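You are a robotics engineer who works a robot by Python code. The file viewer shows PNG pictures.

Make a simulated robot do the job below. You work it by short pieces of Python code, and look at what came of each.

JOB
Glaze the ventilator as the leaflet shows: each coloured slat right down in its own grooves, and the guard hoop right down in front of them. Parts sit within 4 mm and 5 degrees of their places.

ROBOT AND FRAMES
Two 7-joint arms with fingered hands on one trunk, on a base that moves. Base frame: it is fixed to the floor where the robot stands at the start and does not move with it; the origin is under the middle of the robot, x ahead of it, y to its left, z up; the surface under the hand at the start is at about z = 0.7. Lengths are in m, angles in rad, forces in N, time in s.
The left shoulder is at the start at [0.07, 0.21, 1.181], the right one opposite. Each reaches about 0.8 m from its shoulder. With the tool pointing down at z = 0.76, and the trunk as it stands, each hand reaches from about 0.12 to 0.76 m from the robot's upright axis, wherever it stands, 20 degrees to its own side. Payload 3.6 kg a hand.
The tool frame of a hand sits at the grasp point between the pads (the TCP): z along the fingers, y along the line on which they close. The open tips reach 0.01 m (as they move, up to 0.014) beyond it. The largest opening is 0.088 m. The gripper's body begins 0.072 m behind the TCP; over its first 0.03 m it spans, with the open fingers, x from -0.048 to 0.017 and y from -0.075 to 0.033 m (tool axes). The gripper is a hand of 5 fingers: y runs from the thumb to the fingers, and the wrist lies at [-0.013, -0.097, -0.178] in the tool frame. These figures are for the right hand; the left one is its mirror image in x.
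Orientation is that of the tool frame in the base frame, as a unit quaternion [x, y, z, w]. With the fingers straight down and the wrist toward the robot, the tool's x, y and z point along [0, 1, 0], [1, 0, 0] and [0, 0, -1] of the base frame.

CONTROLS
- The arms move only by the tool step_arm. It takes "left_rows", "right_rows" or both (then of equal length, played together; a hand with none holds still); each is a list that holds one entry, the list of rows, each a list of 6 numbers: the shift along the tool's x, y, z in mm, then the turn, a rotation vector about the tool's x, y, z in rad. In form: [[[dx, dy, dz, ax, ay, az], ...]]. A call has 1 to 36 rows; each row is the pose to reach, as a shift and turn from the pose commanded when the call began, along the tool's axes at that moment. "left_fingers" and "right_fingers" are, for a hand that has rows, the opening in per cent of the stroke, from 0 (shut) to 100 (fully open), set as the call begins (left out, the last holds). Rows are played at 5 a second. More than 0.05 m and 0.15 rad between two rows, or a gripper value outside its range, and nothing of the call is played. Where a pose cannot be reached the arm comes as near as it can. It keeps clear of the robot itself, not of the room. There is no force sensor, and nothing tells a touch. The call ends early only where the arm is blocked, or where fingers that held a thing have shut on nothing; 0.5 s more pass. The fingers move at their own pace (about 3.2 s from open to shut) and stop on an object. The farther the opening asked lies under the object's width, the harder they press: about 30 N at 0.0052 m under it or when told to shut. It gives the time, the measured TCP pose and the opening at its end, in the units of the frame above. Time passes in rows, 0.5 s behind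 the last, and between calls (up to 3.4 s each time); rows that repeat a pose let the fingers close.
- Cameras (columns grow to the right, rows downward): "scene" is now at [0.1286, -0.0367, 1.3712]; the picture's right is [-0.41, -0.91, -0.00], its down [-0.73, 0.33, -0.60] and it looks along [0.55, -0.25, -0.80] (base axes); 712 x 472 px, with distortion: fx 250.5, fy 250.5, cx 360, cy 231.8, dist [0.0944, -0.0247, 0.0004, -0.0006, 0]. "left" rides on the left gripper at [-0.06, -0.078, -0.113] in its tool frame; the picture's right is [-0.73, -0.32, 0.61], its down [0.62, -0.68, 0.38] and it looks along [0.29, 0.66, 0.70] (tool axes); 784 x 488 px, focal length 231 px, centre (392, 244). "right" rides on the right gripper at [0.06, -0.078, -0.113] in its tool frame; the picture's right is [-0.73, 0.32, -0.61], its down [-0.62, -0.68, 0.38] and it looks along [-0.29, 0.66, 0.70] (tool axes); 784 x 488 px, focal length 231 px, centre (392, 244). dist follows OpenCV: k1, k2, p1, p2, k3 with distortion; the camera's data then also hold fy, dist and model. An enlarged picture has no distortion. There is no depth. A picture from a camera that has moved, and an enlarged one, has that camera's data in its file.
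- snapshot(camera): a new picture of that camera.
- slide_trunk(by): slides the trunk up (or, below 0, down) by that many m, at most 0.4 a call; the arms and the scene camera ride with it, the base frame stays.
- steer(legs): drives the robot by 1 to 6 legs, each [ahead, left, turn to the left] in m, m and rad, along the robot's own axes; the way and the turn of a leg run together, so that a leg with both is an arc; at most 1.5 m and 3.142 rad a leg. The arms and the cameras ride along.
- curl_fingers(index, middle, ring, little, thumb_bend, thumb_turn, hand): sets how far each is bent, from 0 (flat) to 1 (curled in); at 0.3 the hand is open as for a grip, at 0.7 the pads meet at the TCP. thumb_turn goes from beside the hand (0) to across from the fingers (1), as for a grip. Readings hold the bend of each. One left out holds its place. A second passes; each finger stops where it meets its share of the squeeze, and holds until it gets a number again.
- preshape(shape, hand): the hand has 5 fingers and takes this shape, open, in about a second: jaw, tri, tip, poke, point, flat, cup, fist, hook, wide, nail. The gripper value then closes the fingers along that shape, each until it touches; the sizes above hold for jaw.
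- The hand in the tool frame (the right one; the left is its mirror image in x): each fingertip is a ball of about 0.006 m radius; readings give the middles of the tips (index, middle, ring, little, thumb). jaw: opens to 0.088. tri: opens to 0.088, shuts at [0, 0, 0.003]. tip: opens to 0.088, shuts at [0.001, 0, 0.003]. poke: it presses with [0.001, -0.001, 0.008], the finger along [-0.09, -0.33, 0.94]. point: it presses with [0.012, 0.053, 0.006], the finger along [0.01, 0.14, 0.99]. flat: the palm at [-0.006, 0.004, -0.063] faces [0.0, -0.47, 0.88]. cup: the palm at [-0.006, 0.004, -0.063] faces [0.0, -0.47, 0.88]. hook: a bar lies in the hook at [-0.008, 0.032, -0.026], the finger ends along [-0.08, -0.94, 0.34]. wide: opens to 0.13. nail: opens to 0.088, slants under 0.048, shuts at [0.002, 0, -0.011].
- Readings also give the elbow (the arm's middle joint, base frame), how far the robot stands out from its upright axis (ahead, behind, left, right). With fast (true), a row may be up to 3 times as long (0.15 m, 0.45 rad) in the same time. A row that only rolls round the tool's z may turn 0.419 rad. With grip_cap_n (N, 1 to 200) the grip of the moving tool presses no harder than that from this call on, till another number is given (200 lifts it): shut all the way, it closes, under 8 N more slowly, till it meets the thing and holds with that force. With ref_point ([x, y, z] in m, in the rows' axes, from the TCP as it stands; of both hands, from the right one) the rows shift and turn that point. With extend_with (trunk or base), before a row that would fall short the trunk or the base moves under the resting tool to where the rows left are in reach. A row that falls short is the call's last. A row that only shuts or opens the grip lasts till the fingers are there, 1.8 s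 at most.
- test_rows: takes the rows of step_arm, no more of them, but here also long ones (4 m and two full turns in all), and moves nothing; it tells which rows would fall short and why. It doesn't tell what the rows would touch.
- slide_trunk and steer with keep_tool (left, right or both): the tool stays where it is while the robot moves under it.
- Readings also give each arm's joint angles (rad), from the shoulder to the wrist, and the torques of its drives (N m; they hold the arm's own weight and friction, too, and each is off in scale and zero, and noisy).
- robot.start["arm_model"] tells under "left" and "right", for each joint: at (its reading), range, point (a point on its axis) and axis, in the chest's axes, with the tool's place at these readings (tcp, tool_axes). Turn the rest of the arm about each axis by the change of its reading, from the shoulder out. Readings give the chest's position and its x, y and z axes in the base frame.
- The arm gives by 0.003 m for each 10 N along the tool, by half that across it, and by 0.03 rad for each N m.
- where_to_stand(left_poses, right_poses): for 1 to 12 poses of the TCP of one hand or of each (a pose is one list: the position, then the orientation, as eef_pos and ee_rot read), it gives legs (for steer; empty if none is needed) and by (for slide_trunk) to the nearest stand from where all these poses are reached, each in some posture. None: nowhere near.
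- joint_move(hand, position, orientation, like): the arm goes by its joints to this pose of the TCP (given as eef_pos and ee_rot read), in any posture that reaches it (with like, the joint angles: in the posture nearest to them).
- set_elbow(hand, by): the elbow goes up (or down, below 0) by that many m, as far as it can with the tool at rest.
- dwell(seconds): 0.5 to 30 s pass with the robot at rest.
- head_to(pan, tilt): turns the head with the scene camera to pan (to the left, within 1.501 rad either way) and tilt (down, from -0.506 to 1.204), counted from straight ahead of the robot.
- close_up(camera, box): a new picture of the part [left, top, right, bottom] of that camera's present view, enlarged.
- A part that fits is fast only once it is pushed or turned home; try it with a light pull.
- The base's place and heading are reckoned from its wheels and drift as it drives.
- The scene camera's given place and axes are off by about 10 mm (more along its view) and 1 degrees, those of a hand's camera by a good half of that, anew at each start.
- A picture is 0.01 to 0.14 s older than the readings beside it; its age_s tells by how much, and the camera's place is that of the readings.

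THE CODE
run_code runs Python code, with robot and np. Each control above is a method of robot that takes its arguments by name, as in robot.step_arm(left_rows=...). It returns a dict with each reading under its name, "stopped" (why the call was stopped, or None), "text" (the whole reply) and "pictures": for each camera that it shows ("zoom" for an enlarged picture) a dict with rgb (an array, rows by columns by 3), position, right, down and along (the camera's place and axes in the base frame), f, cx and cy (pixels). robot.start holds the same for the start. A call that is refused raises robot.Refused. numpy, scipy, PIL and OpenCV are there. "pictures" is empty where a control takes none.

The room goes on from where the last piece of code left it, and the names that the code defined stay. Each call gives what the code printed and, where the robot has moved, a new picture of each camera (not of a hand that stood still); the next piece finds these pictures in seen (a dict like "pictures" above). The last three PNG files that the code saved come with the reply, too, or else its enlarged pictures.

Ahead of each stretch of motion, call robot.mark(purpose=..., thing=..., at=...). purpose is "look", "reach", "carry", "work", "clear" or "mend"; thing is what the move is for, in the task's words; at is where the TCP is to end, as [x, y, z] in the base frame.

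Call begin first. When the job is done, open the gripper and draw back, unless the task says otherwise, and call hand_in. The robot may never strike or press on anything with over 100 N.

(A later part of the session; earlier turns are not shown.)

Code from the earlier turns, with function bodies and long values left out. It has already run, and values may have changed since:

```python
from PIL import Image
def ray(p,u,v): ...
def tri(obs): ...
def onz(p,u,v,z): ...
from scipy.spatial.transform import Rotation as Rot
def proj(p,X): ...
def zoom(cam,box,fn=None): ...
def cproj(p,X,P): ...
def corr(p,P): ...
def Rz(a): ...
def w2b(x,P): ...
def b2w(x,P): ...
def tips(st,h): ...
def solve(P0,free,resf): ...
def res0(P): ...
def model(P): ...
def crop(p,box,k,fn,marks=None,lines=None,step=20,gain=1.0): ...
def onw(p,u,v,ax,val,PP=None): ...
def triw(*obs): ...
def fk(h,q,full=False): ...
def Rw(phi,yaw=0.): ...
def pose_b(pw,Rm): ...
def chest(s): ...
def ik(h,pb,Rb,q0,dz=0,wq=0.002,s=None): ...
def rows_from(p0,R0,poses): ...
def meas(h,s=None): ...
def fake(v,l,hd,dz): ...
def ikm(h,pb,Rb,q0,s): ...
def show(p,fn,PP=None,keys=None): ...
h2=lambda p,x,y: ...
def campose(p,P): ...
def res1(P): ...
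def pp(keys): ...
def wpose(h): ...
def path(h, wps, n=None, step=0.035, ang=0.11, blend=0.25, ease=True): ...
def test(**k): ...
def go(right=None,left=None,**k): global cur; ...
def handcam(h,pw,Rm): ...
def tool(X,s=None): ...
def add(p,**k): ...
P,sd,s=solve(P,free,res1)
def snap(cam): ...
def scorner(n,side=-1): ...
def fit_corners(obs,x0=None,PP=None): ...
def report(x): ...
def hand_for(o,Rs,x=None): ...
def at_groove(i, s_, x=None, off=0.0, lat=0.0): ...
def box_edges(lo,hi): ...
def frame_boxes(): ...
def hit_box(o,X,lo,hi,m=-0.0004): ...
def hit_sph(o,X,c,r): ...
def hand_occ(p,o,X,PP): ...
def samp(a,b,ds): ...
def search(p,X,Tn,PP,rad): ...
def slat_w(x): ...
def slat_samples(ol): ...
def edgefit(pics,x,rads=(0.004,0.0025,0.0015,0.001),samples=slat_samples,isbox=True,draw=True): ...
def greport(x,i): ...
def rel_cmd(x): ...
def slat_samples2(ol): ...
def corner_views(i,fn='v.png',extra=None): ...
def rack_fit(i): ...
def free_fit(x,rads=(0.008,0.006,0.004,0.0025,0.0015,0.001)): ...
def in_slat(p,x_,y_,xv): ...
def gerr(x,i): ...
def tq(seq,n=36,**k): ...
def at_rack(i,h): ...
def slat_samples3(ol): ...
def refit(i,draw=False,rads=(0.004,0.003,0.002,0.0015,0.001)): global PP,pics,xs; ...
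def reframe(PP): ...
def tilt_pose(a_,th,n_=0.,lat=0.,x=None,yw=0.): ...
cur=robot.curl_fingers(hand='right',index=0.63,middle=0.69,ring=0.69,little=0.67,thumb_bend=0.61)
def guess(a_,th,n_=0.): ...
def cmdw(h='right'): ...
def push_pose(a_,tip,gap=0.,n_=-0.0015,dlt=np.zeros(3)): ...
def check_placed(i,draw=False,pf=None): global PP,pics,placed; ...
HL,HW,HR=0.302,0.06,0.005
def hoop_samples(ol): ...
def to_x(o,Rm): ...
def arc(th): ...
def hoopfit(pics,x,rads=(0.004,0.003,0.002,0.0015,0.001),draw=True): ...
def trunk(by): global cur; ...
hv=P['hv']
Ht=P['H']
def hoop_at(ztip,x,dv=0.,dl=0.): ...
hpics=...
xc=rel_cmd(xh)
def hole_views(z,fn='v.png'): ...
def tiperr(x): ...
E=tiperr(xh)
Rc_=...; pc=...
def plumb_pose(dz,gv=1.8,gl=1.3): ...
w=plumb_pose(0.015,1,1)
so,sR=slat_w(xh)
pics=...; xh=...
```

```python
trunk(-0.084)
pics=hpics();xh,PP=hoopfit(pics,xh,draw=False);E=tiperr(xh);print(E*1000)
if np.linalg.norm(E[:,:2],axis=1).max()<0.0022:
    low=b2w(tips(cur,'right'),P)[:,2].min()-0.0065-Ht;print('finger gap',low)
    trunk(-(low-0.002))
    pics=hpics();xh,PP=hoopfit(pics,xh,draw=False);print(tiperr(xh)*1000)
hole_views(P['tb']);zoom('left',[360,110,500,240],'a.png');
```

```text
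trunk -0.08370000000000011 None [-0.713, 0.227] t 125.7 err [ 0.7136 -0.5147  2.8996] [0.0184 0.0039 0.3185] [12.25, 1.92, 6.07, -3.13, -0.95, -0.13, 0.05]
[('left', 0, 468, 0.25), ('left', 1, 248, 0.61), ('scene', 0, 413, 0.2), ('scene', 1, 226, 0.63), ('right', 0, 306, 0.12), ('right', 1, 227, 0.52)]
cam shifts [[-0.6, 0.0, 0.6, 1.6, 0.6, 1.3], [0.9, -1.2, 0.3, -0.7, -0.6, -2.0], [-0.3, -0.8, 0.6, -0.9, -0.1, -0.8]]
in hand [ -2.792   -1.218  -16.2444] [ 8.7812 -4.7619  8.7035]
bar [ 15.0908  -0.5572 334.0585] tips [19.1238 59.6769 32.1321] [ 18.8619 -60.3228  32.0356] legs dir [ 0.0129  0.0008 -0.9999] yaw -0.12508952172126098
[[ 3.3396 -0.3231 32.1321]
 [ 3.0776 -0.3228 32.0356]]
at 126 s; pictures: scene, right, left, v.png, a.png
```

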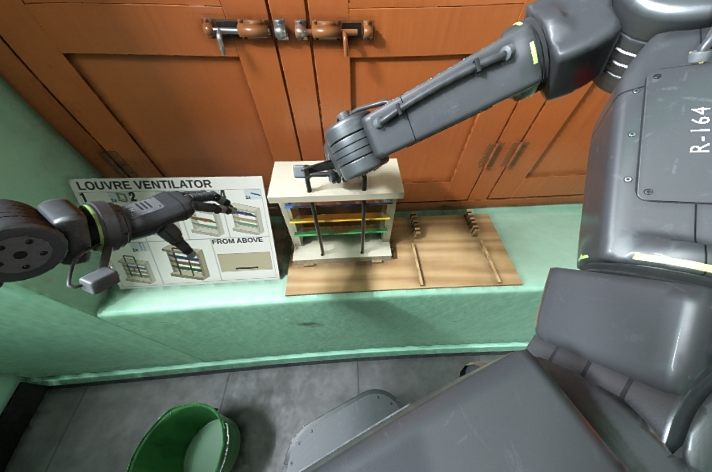

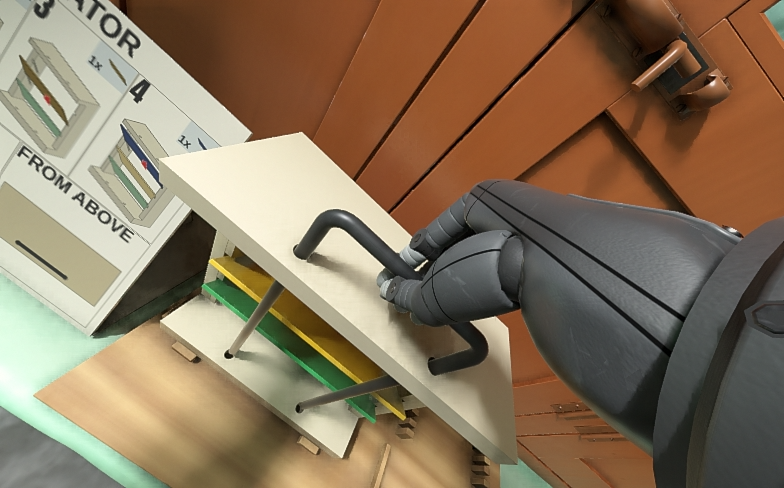

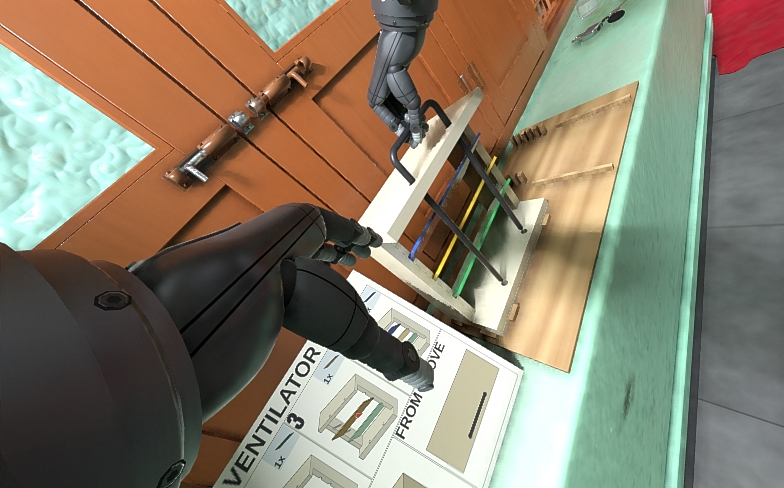

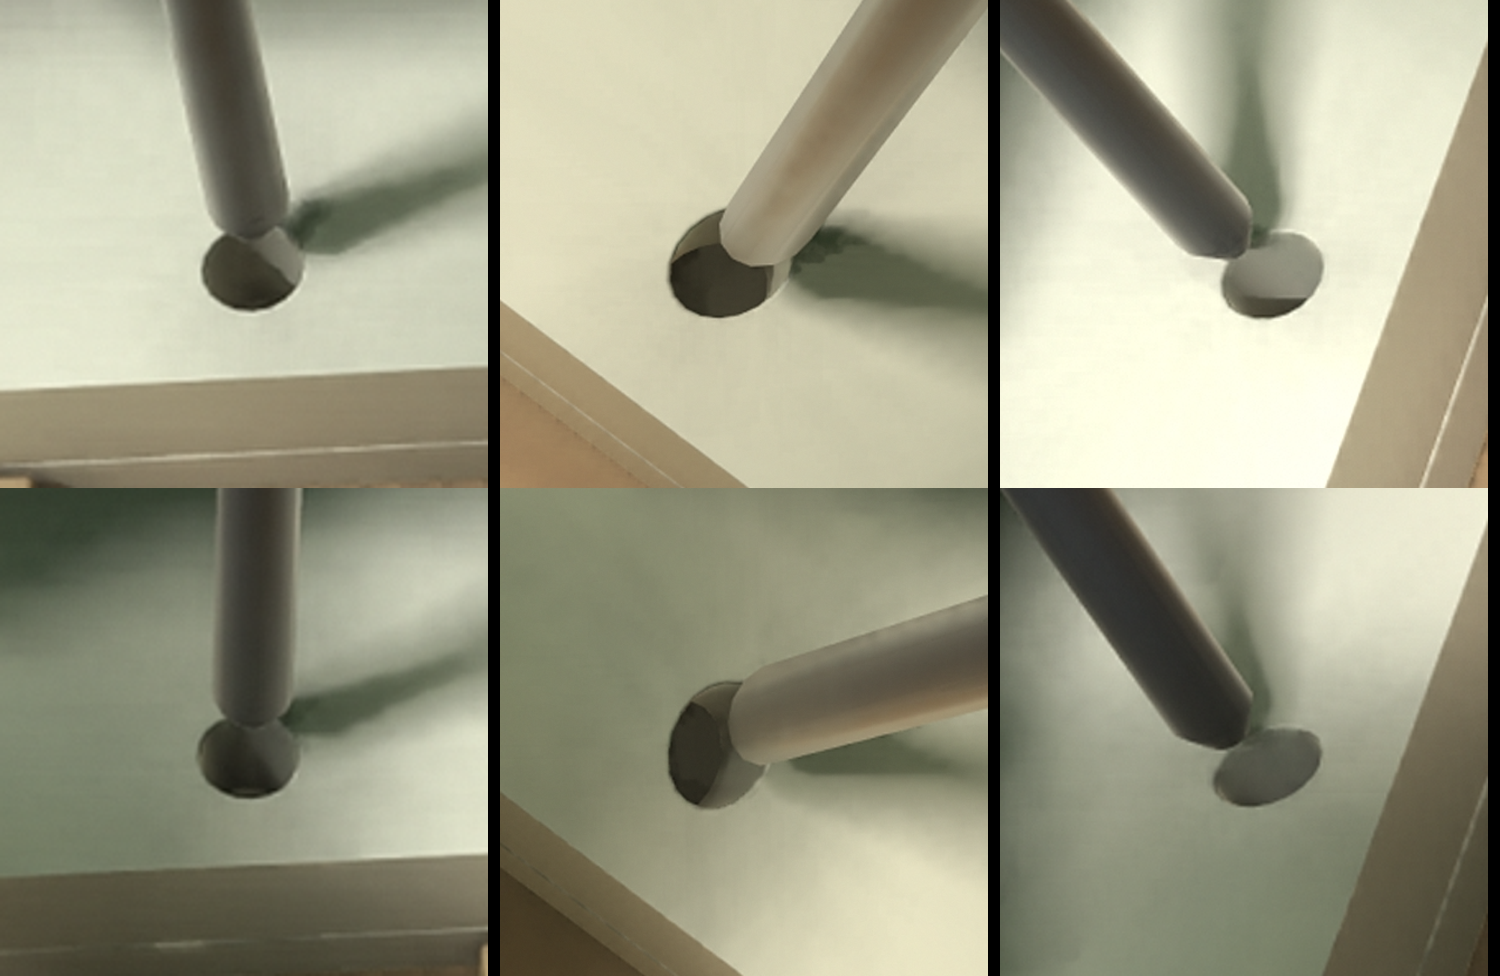

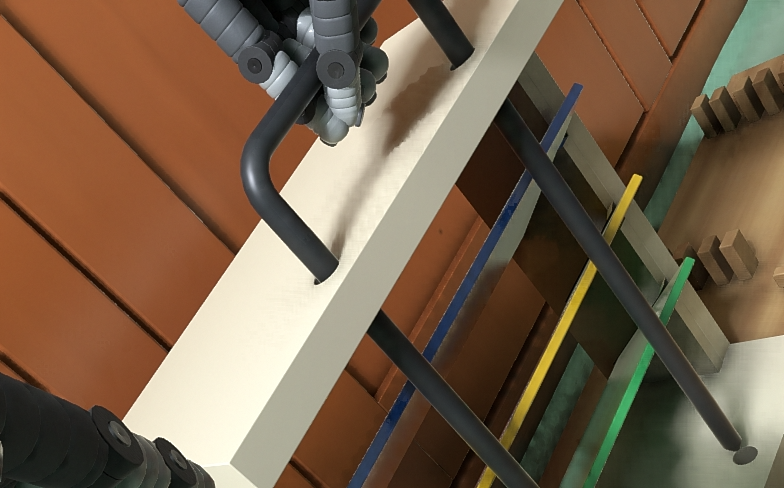

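```python
pics=hpics();xh,PP=hoopfit(pics,xh,draw=False)
go(right=path('right',[plumb_pose(0.002,gv=1.4)],n=3))
pics=hpics();xh,PP=hoopfit(pics,xh,draw=False);E=tiperr(xh);print(E*1000)
if np.linalg.norm(E[:,:2],axis=1).max()<0.0024:
    low=b2w(tips(cur,'right'),P)[:,2].min()-0.0065-Ht;print('finger gap',low)
    trunk(-(low-0.002))
    pics=hpics();xh,PP=hoopfit(pics,xh,draw=False);print(tiperr(xh)*1000)
hole_views(P['tb']);zoom('left',[360,110,500,240],'a.png');
```

```text
[('left', 0, 467, 0.26), ('left', 1, 248, 0.6), ('scene', 0, 414, 0.21), ('scene', 1, 226, 0.66), ('right', 0, 306, 0.13), ('right', 1, 228, 0.55)]
cam shifts [[-0.7, 0.0, 0.5, 1.7, 0.8, 1.3], [0.9, -1.2, 0.3, -0.6, -0.6, -2.0], [-0.3, -0.8, 0.6, -0.9, -0.1, -0.8]]
in hand [ -2.8311  -1.1901 -16.21  ] [ 8.7781 -4.7439  8.7213]
bar [ 15.1295  -0.5886 334.0268] tips [19.1843 59.7479 32.121 ] [ 18.8885 -60.2517  31.9835] legs dir [ 0.0129  0.0011 -0.9999] yaw -0.14123948079860366
right at [0.0175 0.0051 0.314 ] err mm [-0.4702  0.0808  0.4503] rot [-0.0008 -0.0019 -0.0021] w 0.0 q [-0.888, 2.449, 0.796, 2.152, 0.946, -1.051, 1.894] tq [12.37, 2.13, 6.31, -3.04, -0.89, -0.14, 0.09]
tips [[0.0044, 0.003, 0.0039], [-0.0091, -0.0059, -0.001], [-0.0227, -0.0065, -0.0018], [-0.0362, -0.0016, -0.0105], [0.0013, -0.0015, 0.0009]] [0.7, 0.74, 0.74, 0.73, 0.73, 1.0]
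t 127.0 stopped None chest [0.0795, 0.1686, 1.1774]
[('left', 0, 463, 0.27), ('left', 1, 245, 0.58), ('scene', 0, 410, 0.21), ('scene', 1, 225, 0.63), ('right', 0, 295, 0.12), ('right', 1, 228, 0.55)]
cam shifts [[0.1, 0.2, 2.1, 2.1, 0.4, 0.1], [0.7, 0.1, -1.2, -1.0, -1.3, -1.7], [-0.2, -0.7, 0.5, -0.7, -0.1, -0.7]]
in hand [ -3.5797   1.0846 -17.8116] [ 9.4439 -4.539   8.689 ]
bar [ 16.5982  -0.0234 331.4445] tips [12.4413 61.6686 29.8142] [ 12.2458 -58.3294  29.1442] legs dir [-0.0141  0.0056 -0.9999] yaw -0.09335612243245549
[[-3.3429  1.6686 29.8142]
 [-3.5384  1.6706 29.1442]]
at 127 s; pictures: scene, v.png, a.png
```

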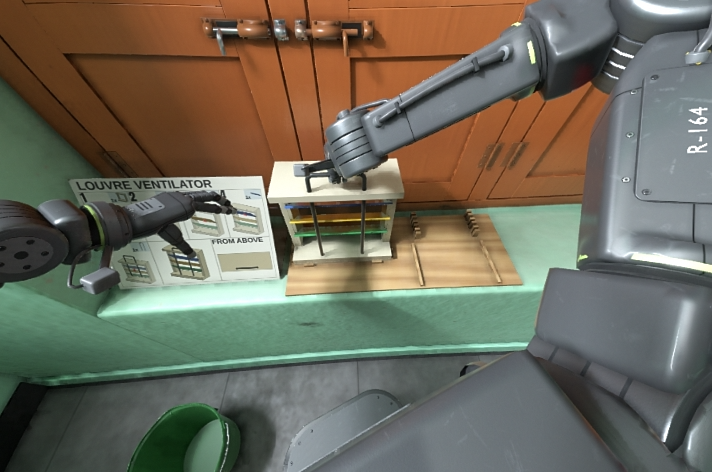

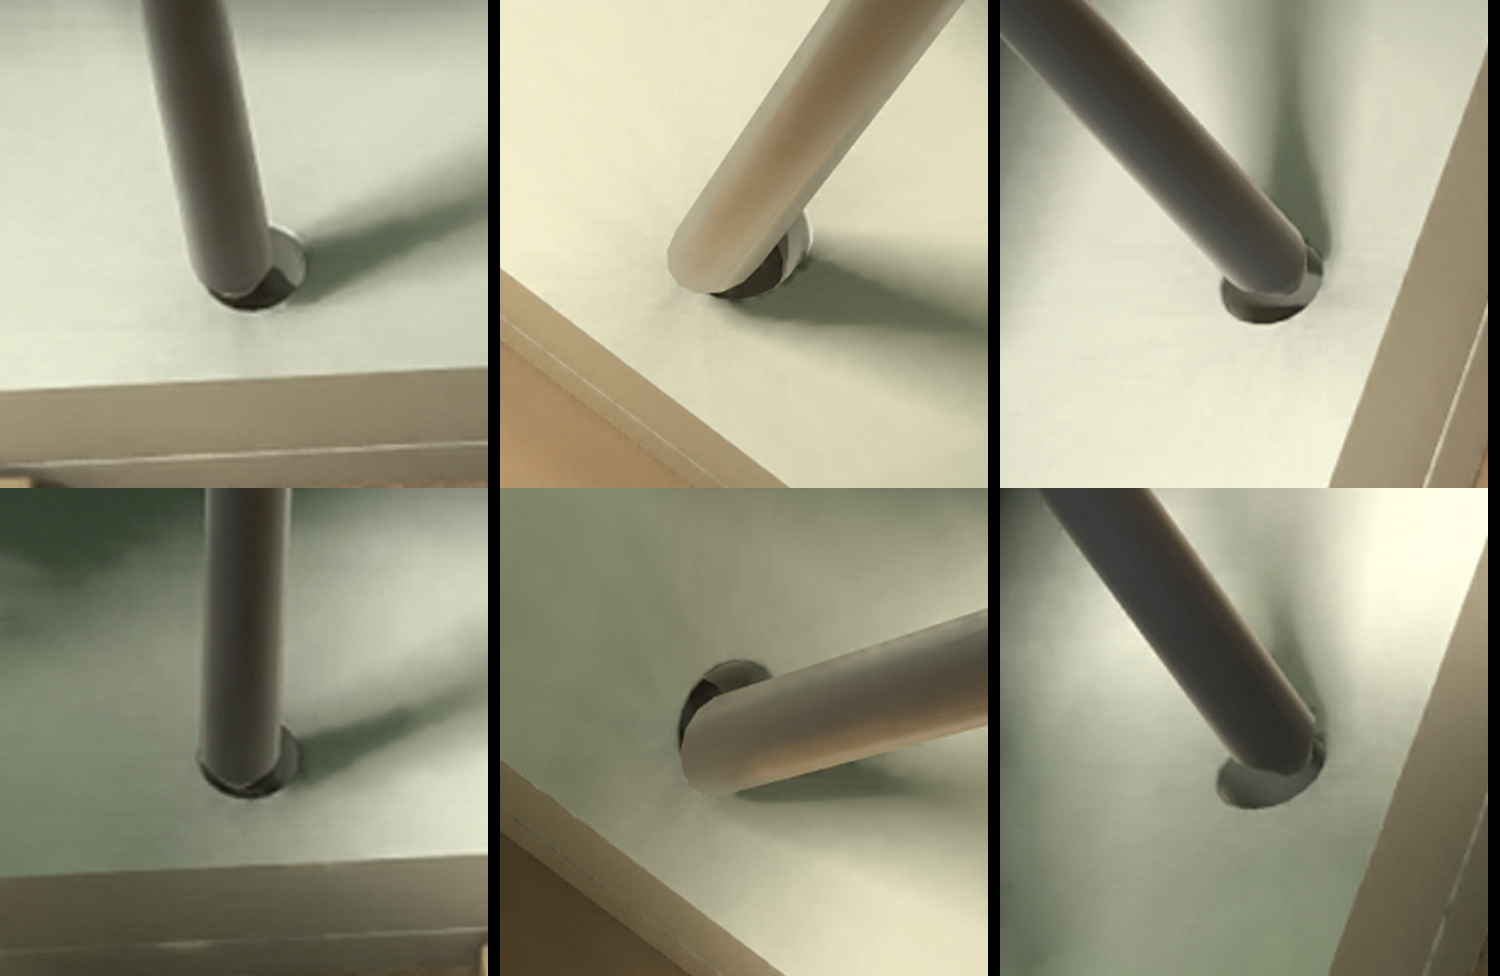

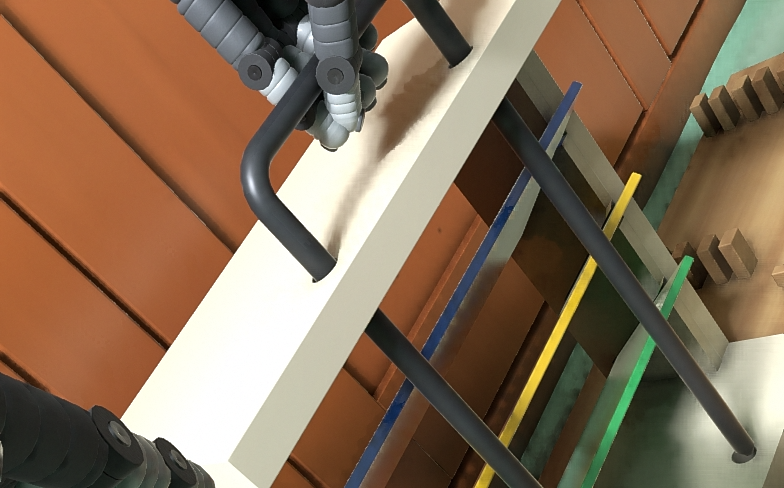

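```python
go(right=path('right',[plumb_pose(0.0,gv=0.75,gl=0.6)],n=3))
pics=hpics();xh,PP=hoopfit(pics,xh,draw=False);E=tiperr(xh);print(E*1000)
if np.linalg.norm(E[:,:2],axis=1).max()<0.0028:
    low=b2w(tips(cur,'right'),P)[:,2].min()-0.0065-Ht;print('finger gap',low)
    trunk(-(low-0.0015))
    pics=hpics();xh,PP=hoopfit(pics,xh,draw=False);print(tiperr(xh)*1000)
hole_views(P['tb']);zoom('left',[360,110,500,240],'a.png');
```

```text
right at [0.0185 0.0043 0.3159] err mm [ 1.1174 -0.6963  2.3511] rot [ 0.0005  0.0052 -0.004 ] w 0.0 q [-0.887, 2.449, 0.796, 2.157, 0.939, -1.056, 1.899] tq [13.13, 1.66, 6.01, -2.65, -0.93, -0.25, 0.12]
tips [[0.0042, 0.0035, 0.0035], [-0.0091, -0.0059, -0.001], [-0.0227, -0.0065, -0.0018], [-0.0362, -0.0016, -0.0105], [0.0013, -0.0015, 0.0009]] [0.7, 0.75, 0.74, 0.73, 0.73, 1.0]
t 127.8 stopped None chest [0.0796, 0.1686, 1.1774]
[('left', 0, 467, 0.26), ('left', 1, 244, 0.61), ('scene', 0, 414, 0.2), ('scene', 1, 227, 0.62), ('right', 0, 299, 0.13), ('right', 1, 228, 0.54)]
cam shifts [[0.2, 0.2, 1.9, 2.2, 0.3, 0.2], [0.2, 0.5, -0.1, -2.0, -0.9, -1.3], [-0.3, -0.7, 0.5, -0.7, 0.0, -0.7]]
in hand [ -2.5096  -0.6461 -17.025 ] [ 8.9265 -4.166   8.7947]
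bar [ 15.751    0.0846 332.3772] tips [15.3022 63.3685 31.0486] [ 14.8726 -56.6236  29.7431] legs dir [-0.0022  0.0109 -0.9999] yaw -0.20510021731496542
[[-0.4821  3.3685 31.0486]
 [-0.9116  3.3764 29.7431]]
at 128 s; pictures: scene, v.png, a.png
```

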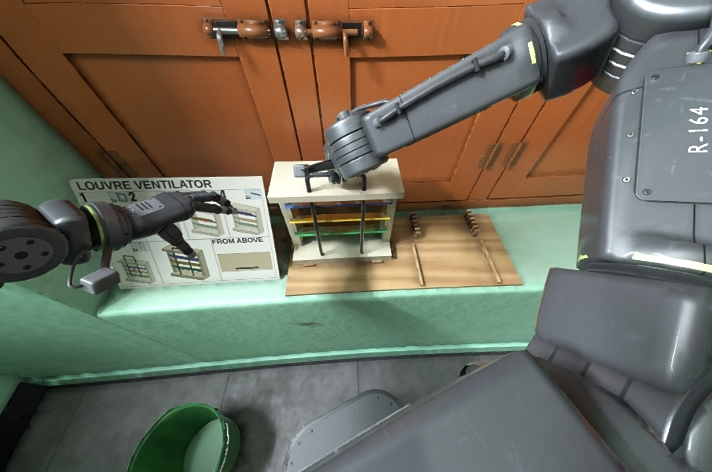

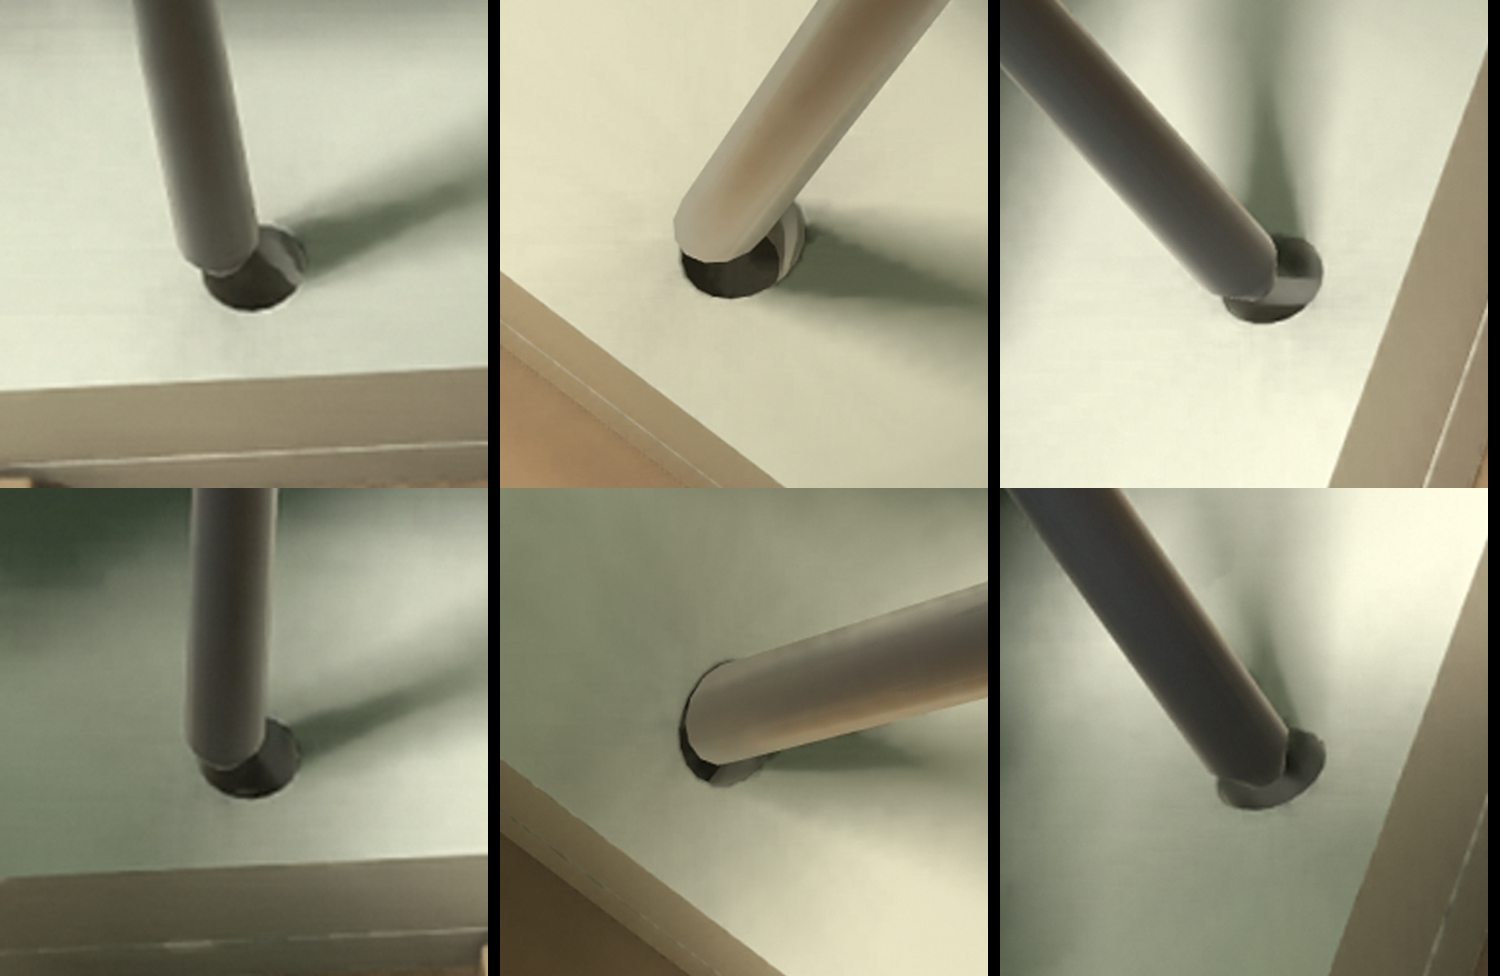

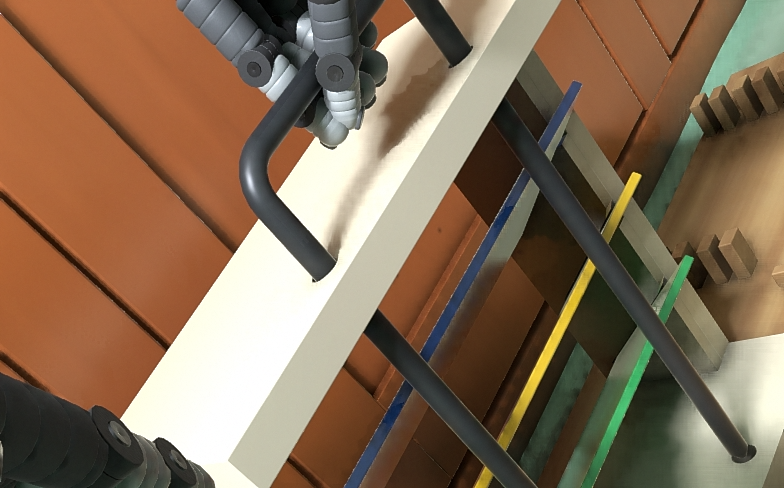

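```python
pw_,Rw_=plumb_pose(0.0,gv=0.3,gl=0.8)
go(right=[pose_b(pw_-[0,0,dz],Rw_) for dz in(0.0003,0.0015,0.004,0.007,0.010)])
pics=hpics();xh,PP=hoopfit(pics,xh,draw=False);E=tiperr(xh);print(E*1000)
print('finger gap',b2w(tips(cur,'right'),P)[:,2].min()-0.0065-Ht)
hole_views(P['tb']);zoom('left',[360,110,500,240],'a.png');
```

```text
right at [0.0175 0.0038 0.306 ] err mm [ 0.0979 -0.9413  2.4917] rot [0.0003 0.0033 0.0016] w 0.0 q [-0.909, 2.456, 0.785, 2.159, 0.906, -1.056, 1.915] tq [12.25, 2.62, 6.11, -2.35, -0.86, -0.16, 0.12]
tips [[0.005, 0.0024, 0.0043], [-0.0091, -0.0059, -0.001], [-0.0227, -0.0065, -0.0018], [-0.035, -0.0014, -0.0102], [0.0013, -0.0015, 0.0009]] [0.7, 0.75, 0.74, 0.73, 0.73, 1.0]
t 129.2 stopped None chest [0.0797, 0.1685, 1.1774]
[('left', 0, 454, 0.29), ('left', 1, 248, 0.62), ('scene', 0, 406, 0.21), ('scene', 1, 229, 0.65), ('right', 0, 294, 0.13), ('right', 1, 231, 0.47)]
cam shifts [[-0.1, 0.3, 2.1, 2.3, 0.3, 0.3], [0.8, -0.7, -0.8, -0.3, -1.3, -1.6], [-0.3, -0.9, 0.5, -0.6, 0.0, -0.5]]
in hand [ -2.3996  -0.1478 -16.3794] [ 8.4928 -4.3536  9.2697]
bar [ 15.3191  -0.0417 321.9576] tips [17.8575 59.9394 19.9645] [ 17.4876 -60.0601  19.969 ] legs dir [ 0.0078 -0.0001 -1.    ] yaw -0.17661767720515192
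[[ 2.0733 -0.0606 19.9645]
 [ 1.7034 -0.0601 19.969 ]]
finger gap 0.007701406933245836
at 129 s; pictures: scene, right, v.png, a.png
```

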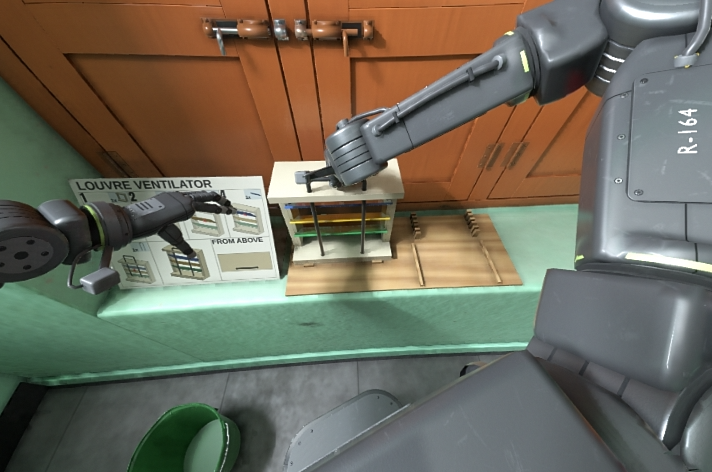

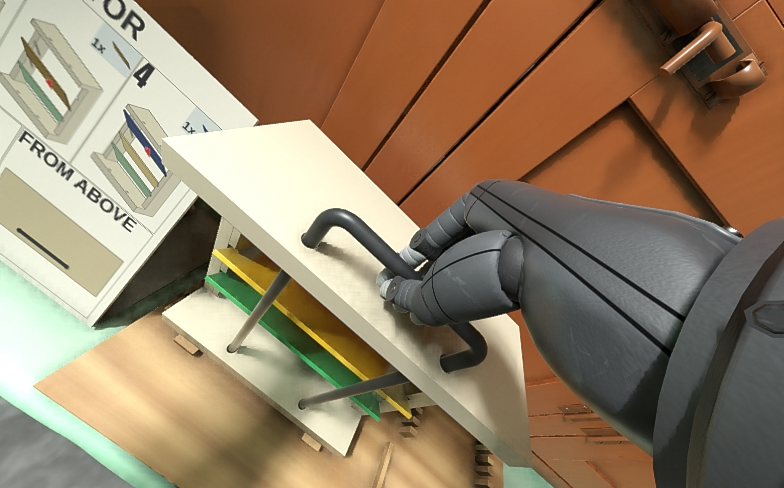

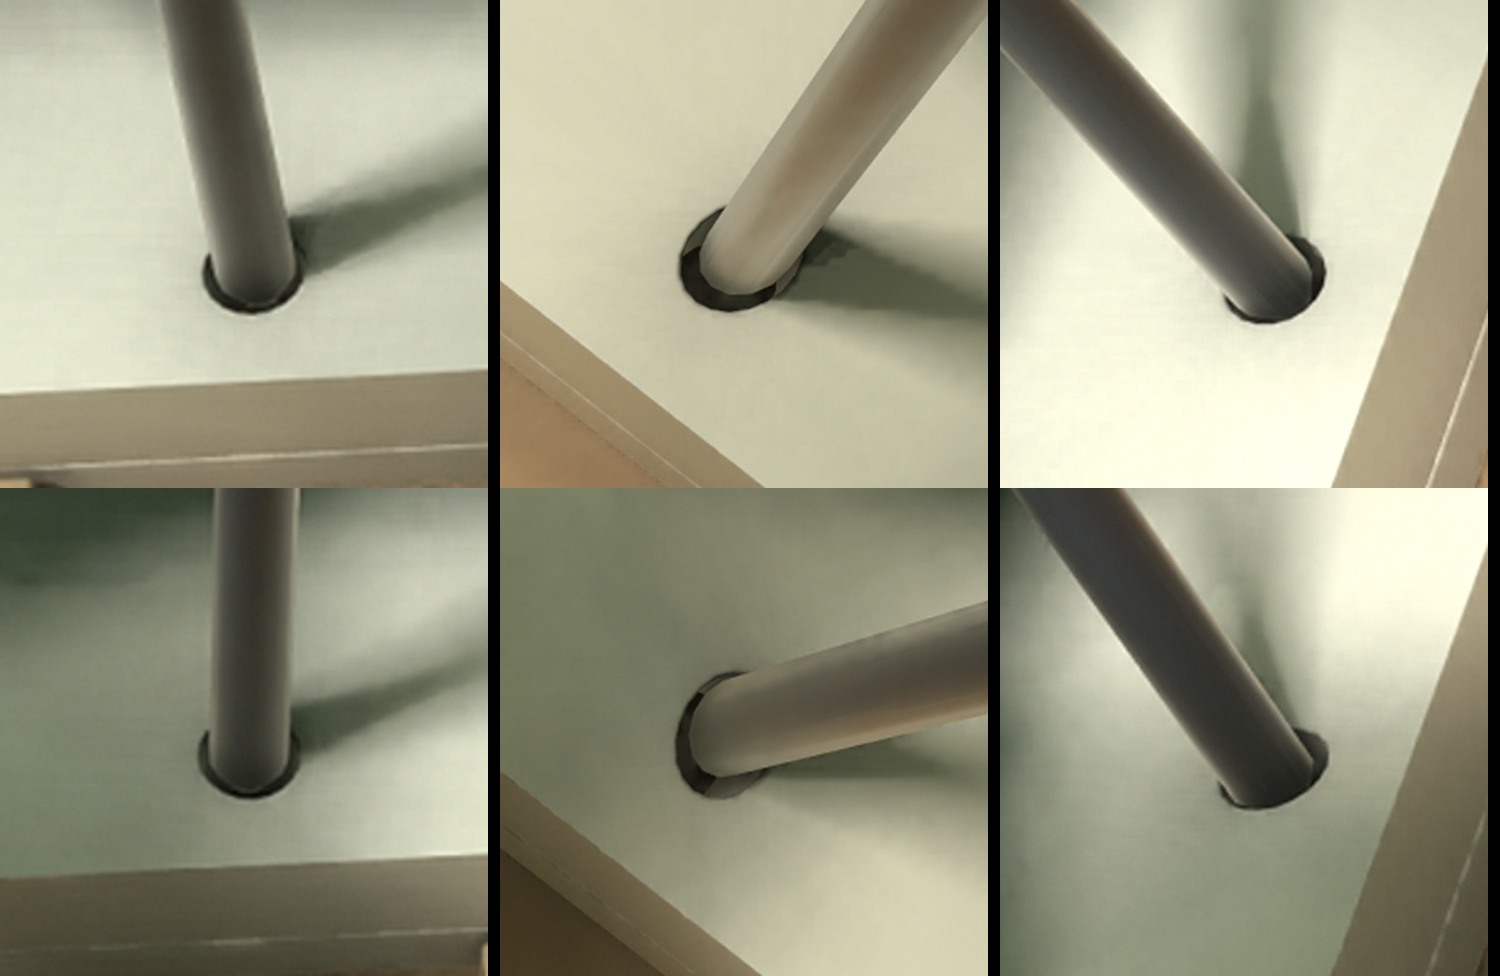

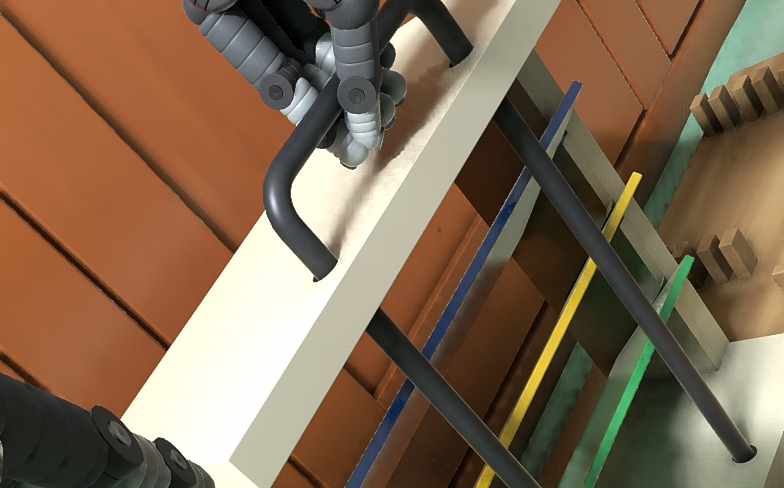

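```python
import inspect
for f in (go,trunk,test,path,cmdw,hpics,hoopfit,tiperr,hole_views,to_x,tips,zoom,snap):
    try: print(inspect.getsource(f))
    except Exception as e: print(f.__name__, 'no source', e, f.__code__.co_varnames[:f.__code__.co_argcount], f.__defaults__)
print(wpose('right')); print(cmdw())
print(cur['text'] if 'text' in cur else cur.keys())
```

```text
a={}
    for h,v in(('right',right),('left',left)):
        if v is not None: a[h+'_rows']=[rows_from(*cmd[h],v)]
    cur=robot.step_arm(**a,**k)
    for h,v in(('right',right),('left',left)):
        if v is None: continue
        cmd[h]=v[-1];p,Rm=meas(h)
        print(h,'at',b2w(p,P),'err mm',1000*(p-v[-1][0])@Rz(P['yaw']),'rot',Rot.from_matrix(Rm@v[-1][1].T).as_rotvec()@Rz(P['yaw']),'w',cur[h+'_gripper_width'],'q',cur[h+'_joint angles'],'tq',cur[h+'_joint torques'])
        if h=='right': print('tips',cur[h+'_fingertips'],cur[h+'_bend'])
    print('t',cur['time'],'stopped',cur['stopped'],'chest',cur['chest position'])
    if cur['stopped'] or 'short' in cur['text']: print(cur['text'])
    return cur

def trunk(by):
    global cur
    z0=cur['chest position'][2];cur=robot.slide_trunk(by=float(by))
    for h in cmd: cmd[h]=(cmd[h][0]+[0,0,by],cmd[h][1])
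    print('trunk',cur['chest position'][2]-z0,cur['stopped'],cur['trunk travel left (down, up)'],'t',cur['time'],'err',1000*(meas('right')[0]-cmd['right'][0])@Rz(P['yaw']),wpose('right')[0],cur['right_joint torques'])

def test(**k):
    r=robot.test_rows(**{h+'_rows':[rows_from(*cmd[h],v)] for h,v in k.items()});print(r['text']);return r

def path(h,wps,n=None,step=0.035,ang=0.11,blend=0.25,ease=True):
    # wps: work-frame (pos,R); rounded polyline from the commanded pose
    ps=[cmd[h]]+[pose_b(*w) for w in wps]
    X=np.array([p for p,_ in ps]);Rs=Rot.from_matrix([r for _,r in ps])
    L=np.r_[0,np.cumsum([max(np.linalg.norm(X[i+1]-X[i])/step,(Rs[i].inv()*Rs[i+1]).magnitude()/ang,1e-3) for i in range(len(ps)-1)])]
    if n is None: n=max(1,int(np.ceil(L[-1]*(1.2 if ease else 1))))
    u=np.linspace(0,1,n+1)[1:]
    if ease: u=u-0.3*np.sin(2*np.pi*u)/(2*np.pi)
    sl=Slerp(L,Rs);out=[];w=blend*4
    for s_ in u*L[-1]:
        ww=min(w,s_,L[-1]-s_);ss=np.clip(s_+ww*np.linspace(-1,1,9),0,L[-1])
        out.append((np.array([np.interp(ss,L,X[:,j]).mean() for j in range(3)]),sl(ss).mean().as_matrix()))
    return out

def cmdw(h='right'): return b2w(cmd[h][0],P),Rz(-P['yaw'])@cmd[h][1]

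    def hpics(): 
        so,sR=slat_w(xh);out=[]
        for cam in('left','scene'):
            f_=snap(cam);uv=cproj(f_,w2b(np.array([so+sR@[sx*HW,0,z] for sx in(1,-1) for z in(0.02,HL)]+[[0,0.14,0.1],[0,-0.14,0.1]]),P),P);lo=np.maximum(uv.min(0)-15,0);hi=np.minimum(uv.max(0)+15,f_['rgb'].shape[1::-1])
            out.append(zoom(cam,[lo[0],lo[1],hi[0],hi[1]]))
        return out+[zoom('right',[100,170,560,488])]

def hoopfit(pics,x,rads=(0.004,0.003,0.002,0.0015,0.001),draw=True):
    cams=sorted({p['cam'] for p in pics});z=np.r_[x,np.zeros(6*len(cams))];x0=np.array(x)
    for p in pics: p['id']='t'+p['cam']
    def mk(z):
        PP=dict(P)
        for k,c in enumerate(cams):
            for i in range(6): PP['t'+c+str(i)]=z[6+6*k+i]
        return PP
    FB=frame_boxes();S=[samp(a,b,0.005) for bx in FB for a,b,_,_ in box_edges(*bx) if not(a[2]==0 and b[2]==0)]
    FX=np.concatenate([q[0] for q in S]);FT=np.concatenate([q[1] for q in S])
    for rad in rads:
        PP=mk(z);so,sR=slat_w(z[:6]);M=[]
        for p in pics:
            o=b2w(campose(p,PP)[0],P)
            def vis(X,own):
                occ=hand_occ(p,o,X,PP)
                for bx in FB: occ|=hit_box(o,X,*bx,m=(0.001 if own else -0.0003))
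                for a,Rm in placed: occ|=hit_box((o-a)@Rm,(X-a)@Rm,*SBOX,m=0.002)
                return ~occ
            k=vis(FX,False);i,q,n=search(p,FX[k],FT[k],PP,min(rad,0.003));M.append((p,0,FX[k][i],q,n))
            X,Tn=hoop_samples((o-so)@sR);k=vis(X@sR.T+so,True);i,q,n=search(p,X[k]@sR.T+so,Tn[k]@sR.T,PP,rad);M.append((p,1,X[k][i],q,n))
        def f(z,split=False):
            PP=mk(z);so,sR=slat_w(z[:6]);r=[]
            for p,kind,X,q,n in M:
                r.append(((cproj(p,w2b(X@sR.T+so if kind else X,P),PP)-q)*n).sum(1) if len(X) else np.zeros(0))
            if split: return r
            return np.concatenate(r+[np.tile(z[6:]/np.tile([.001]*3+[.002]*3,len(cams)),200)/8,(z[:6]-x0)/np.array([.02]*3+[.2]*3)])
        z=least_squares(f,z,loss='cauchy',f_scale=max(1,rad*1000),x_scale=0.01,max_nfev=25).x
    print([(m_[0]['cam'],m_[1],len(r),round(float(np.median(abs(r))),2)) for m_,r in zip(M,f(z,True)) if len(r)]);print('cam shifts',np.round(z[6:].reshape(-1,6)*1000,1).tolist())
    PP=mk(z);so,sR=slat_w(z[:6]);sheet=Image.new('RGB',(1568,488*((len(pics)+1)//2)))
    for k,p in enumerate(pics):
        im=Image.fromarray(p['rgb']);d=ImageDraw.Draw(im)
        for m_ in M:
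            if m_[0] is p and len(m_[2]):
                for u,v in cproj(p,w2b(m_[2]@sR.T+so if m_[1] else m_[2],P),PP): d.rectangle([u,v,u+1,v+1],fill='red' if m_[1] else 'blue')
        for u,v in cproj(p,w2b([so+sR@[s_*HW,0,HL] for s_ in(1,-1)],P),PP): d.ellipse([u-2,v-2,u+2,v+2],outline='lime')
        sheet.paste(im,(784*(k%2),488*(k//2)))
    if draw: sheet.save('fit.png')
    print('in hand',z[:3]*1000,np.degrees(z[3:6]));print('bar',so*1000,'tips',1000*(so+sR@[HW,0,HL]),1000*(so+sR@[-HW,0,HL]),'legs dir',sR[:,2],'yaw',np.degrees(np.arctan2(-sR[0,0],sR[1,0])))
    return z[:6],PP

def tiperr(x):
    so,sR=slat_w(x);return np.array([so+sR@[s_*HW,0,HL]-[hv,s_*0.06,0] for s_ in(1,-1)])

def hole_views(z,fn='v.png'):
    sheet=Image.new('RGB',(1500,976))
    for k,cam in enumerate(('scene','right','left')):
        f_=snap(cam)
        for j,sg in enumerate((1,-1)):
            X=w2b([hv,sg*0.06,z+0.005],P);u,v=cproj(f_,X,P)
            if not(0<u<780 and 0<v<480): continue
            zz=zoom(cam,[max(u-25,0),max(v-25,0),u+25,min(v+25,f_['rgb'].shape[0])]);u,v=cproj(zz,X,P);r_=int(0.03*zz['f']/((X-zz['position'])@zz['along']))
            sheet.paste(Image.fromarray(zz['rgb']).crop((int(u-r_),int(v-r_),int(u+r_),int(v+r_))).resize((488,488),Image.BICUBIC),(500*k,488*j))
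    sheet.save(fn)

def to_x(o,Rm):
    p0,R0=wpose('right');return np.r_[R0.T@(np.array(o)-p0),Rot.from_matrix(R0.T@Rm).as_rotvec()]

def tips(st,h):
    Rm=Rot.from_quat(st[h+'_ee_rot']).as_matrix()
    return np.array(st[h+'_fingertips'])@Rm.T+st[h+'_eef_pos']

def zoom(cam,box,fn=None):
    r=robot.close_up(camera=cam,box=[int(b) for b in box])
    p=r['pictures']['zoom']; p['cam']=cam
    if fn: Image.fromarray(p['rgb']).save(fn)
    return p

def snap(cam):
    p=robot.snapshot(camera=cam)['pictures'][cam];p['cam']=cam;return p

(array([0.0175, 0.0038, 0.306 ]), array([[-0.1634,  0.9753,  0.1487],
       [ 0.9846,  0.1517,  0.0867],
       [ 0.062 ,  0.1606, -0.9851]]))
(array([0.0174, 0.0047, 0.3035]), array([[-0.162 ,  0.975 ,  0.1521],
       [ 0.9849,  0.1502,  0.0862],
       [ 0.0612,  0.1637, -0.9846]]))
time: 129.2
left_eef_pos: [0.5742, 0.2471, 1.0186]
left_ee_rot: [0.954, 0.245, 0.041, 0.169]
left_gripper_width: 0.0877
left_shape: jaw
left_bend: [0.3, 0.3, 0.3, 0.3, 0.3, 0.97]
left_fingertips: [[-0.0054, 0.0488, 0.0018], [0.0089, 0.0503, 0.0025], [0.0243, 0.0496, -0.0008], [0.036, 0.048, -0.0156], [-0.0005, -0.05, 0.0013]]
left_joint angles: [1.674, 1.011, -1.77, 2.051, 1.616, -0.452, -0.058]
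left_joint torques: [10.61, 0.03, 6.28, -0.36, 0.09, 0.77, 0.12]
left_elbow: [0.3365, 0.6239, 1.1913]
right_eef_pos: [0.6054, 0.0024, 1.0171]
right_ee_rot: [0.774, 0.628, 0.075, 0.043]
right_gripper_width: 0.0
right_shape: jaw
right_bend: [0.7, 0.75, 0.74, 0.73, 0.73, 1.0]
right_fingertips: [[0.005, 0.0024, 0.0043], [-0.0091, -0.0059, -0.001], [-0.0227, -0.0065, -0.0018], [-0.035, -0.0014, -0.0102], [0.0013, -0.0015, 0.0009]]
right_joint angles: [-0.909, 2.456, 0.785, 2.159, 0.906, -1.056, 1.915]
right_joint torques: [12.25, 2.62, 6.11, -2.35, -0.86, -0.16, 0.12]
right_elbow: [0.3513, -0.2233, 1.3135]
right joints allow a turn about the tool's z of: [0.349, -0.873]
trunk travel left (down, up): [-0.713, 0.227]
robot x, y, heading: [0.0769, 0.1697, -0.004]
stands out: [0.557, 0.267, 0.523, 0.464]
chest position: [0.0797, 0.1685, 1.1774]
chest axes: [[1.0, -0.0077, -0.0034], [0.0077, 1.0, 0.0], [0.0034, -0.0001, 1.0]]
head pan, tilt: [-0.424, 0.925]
at 129 s; pictures: none, as the robot has not moved
```

```python
pics=hpics();xh,PP=hoopfit(pics,xh)
print(1000*b2w(tips(cur,'right'),P))
Image.fromarray(snap('scene')['rgb']).save('s.png')
Image.fromarray(snap('right')['rgb']).save('r.png')
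print(frame_boxes())
```

```text
[('left', 0, 456, 0.29), ('left', 1, 248, 0.63), ('scene', 0, 406, 0.21), ('scene', 1, 229, 0.64), ('right', 0, 293, 0.12), ('right', 1, 231, 0.46)]
cam shifts [[-0.1, 0.3, 2.1, 2.4, 0.3, 0.4], [0.8, -0.7, -0.7, -0.4, -1.3, -1.6], [-0.3, -0.9, 0.5, -0.7, 0.1, -0.5]]
in hand [ -2.4177  -0.1555 -16.3758] [ 8.4891 -4.3544  9.2362]
bar [ 15.315   -0.0604 321.9517] tips [17.8458 59.905  19.9555] [ 17.5453 -60.0946  19.9667] legs dir [ 0.0079 -0.0001 -1.    ] yaw -0.1434980175767463
[[ 19.6705   9.4243 302.4553]
 [ 13.0912  -6.1778 305.4683]
 [ 14.6093 -19.7289 305.3164]
 [ 20.3437 -31.7944 313.647 ]
 [ 15.9657   4.8946 304.9486]]
[([0, np.float64(-0.14753048457643467), np.float64(0.27046548905835216)], [np.float64(0.11970504910054401), np.float64(0.14753048457643467), np.float64(0.2882538516278265)]), ([0, np.float64(-0.14753048457643467), 0], [np.float64(0.11970504910054401), np.float64(0.14753048457643467), np.float64(0.02685687018334922)]), ([np.float64(0.05033977585618942), np.float64(0.12507525023099167), np.float64(0.02685687018334922)], [np.float64(0.11970504910054401), np.float64(0.14753048457643467), np.float64(0.27046548905835216)]), ([np.float64(0.05033977585618942), np.float64(-0.14753048457643467), np.float64(0.02685687018334922)], [np.float64(0.11970504910054401), np.float64(-0.12507525023099167), np.float64(0.27046548905835216)])]
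at 129 s; pictures: fit.png, s.png, r.png
```

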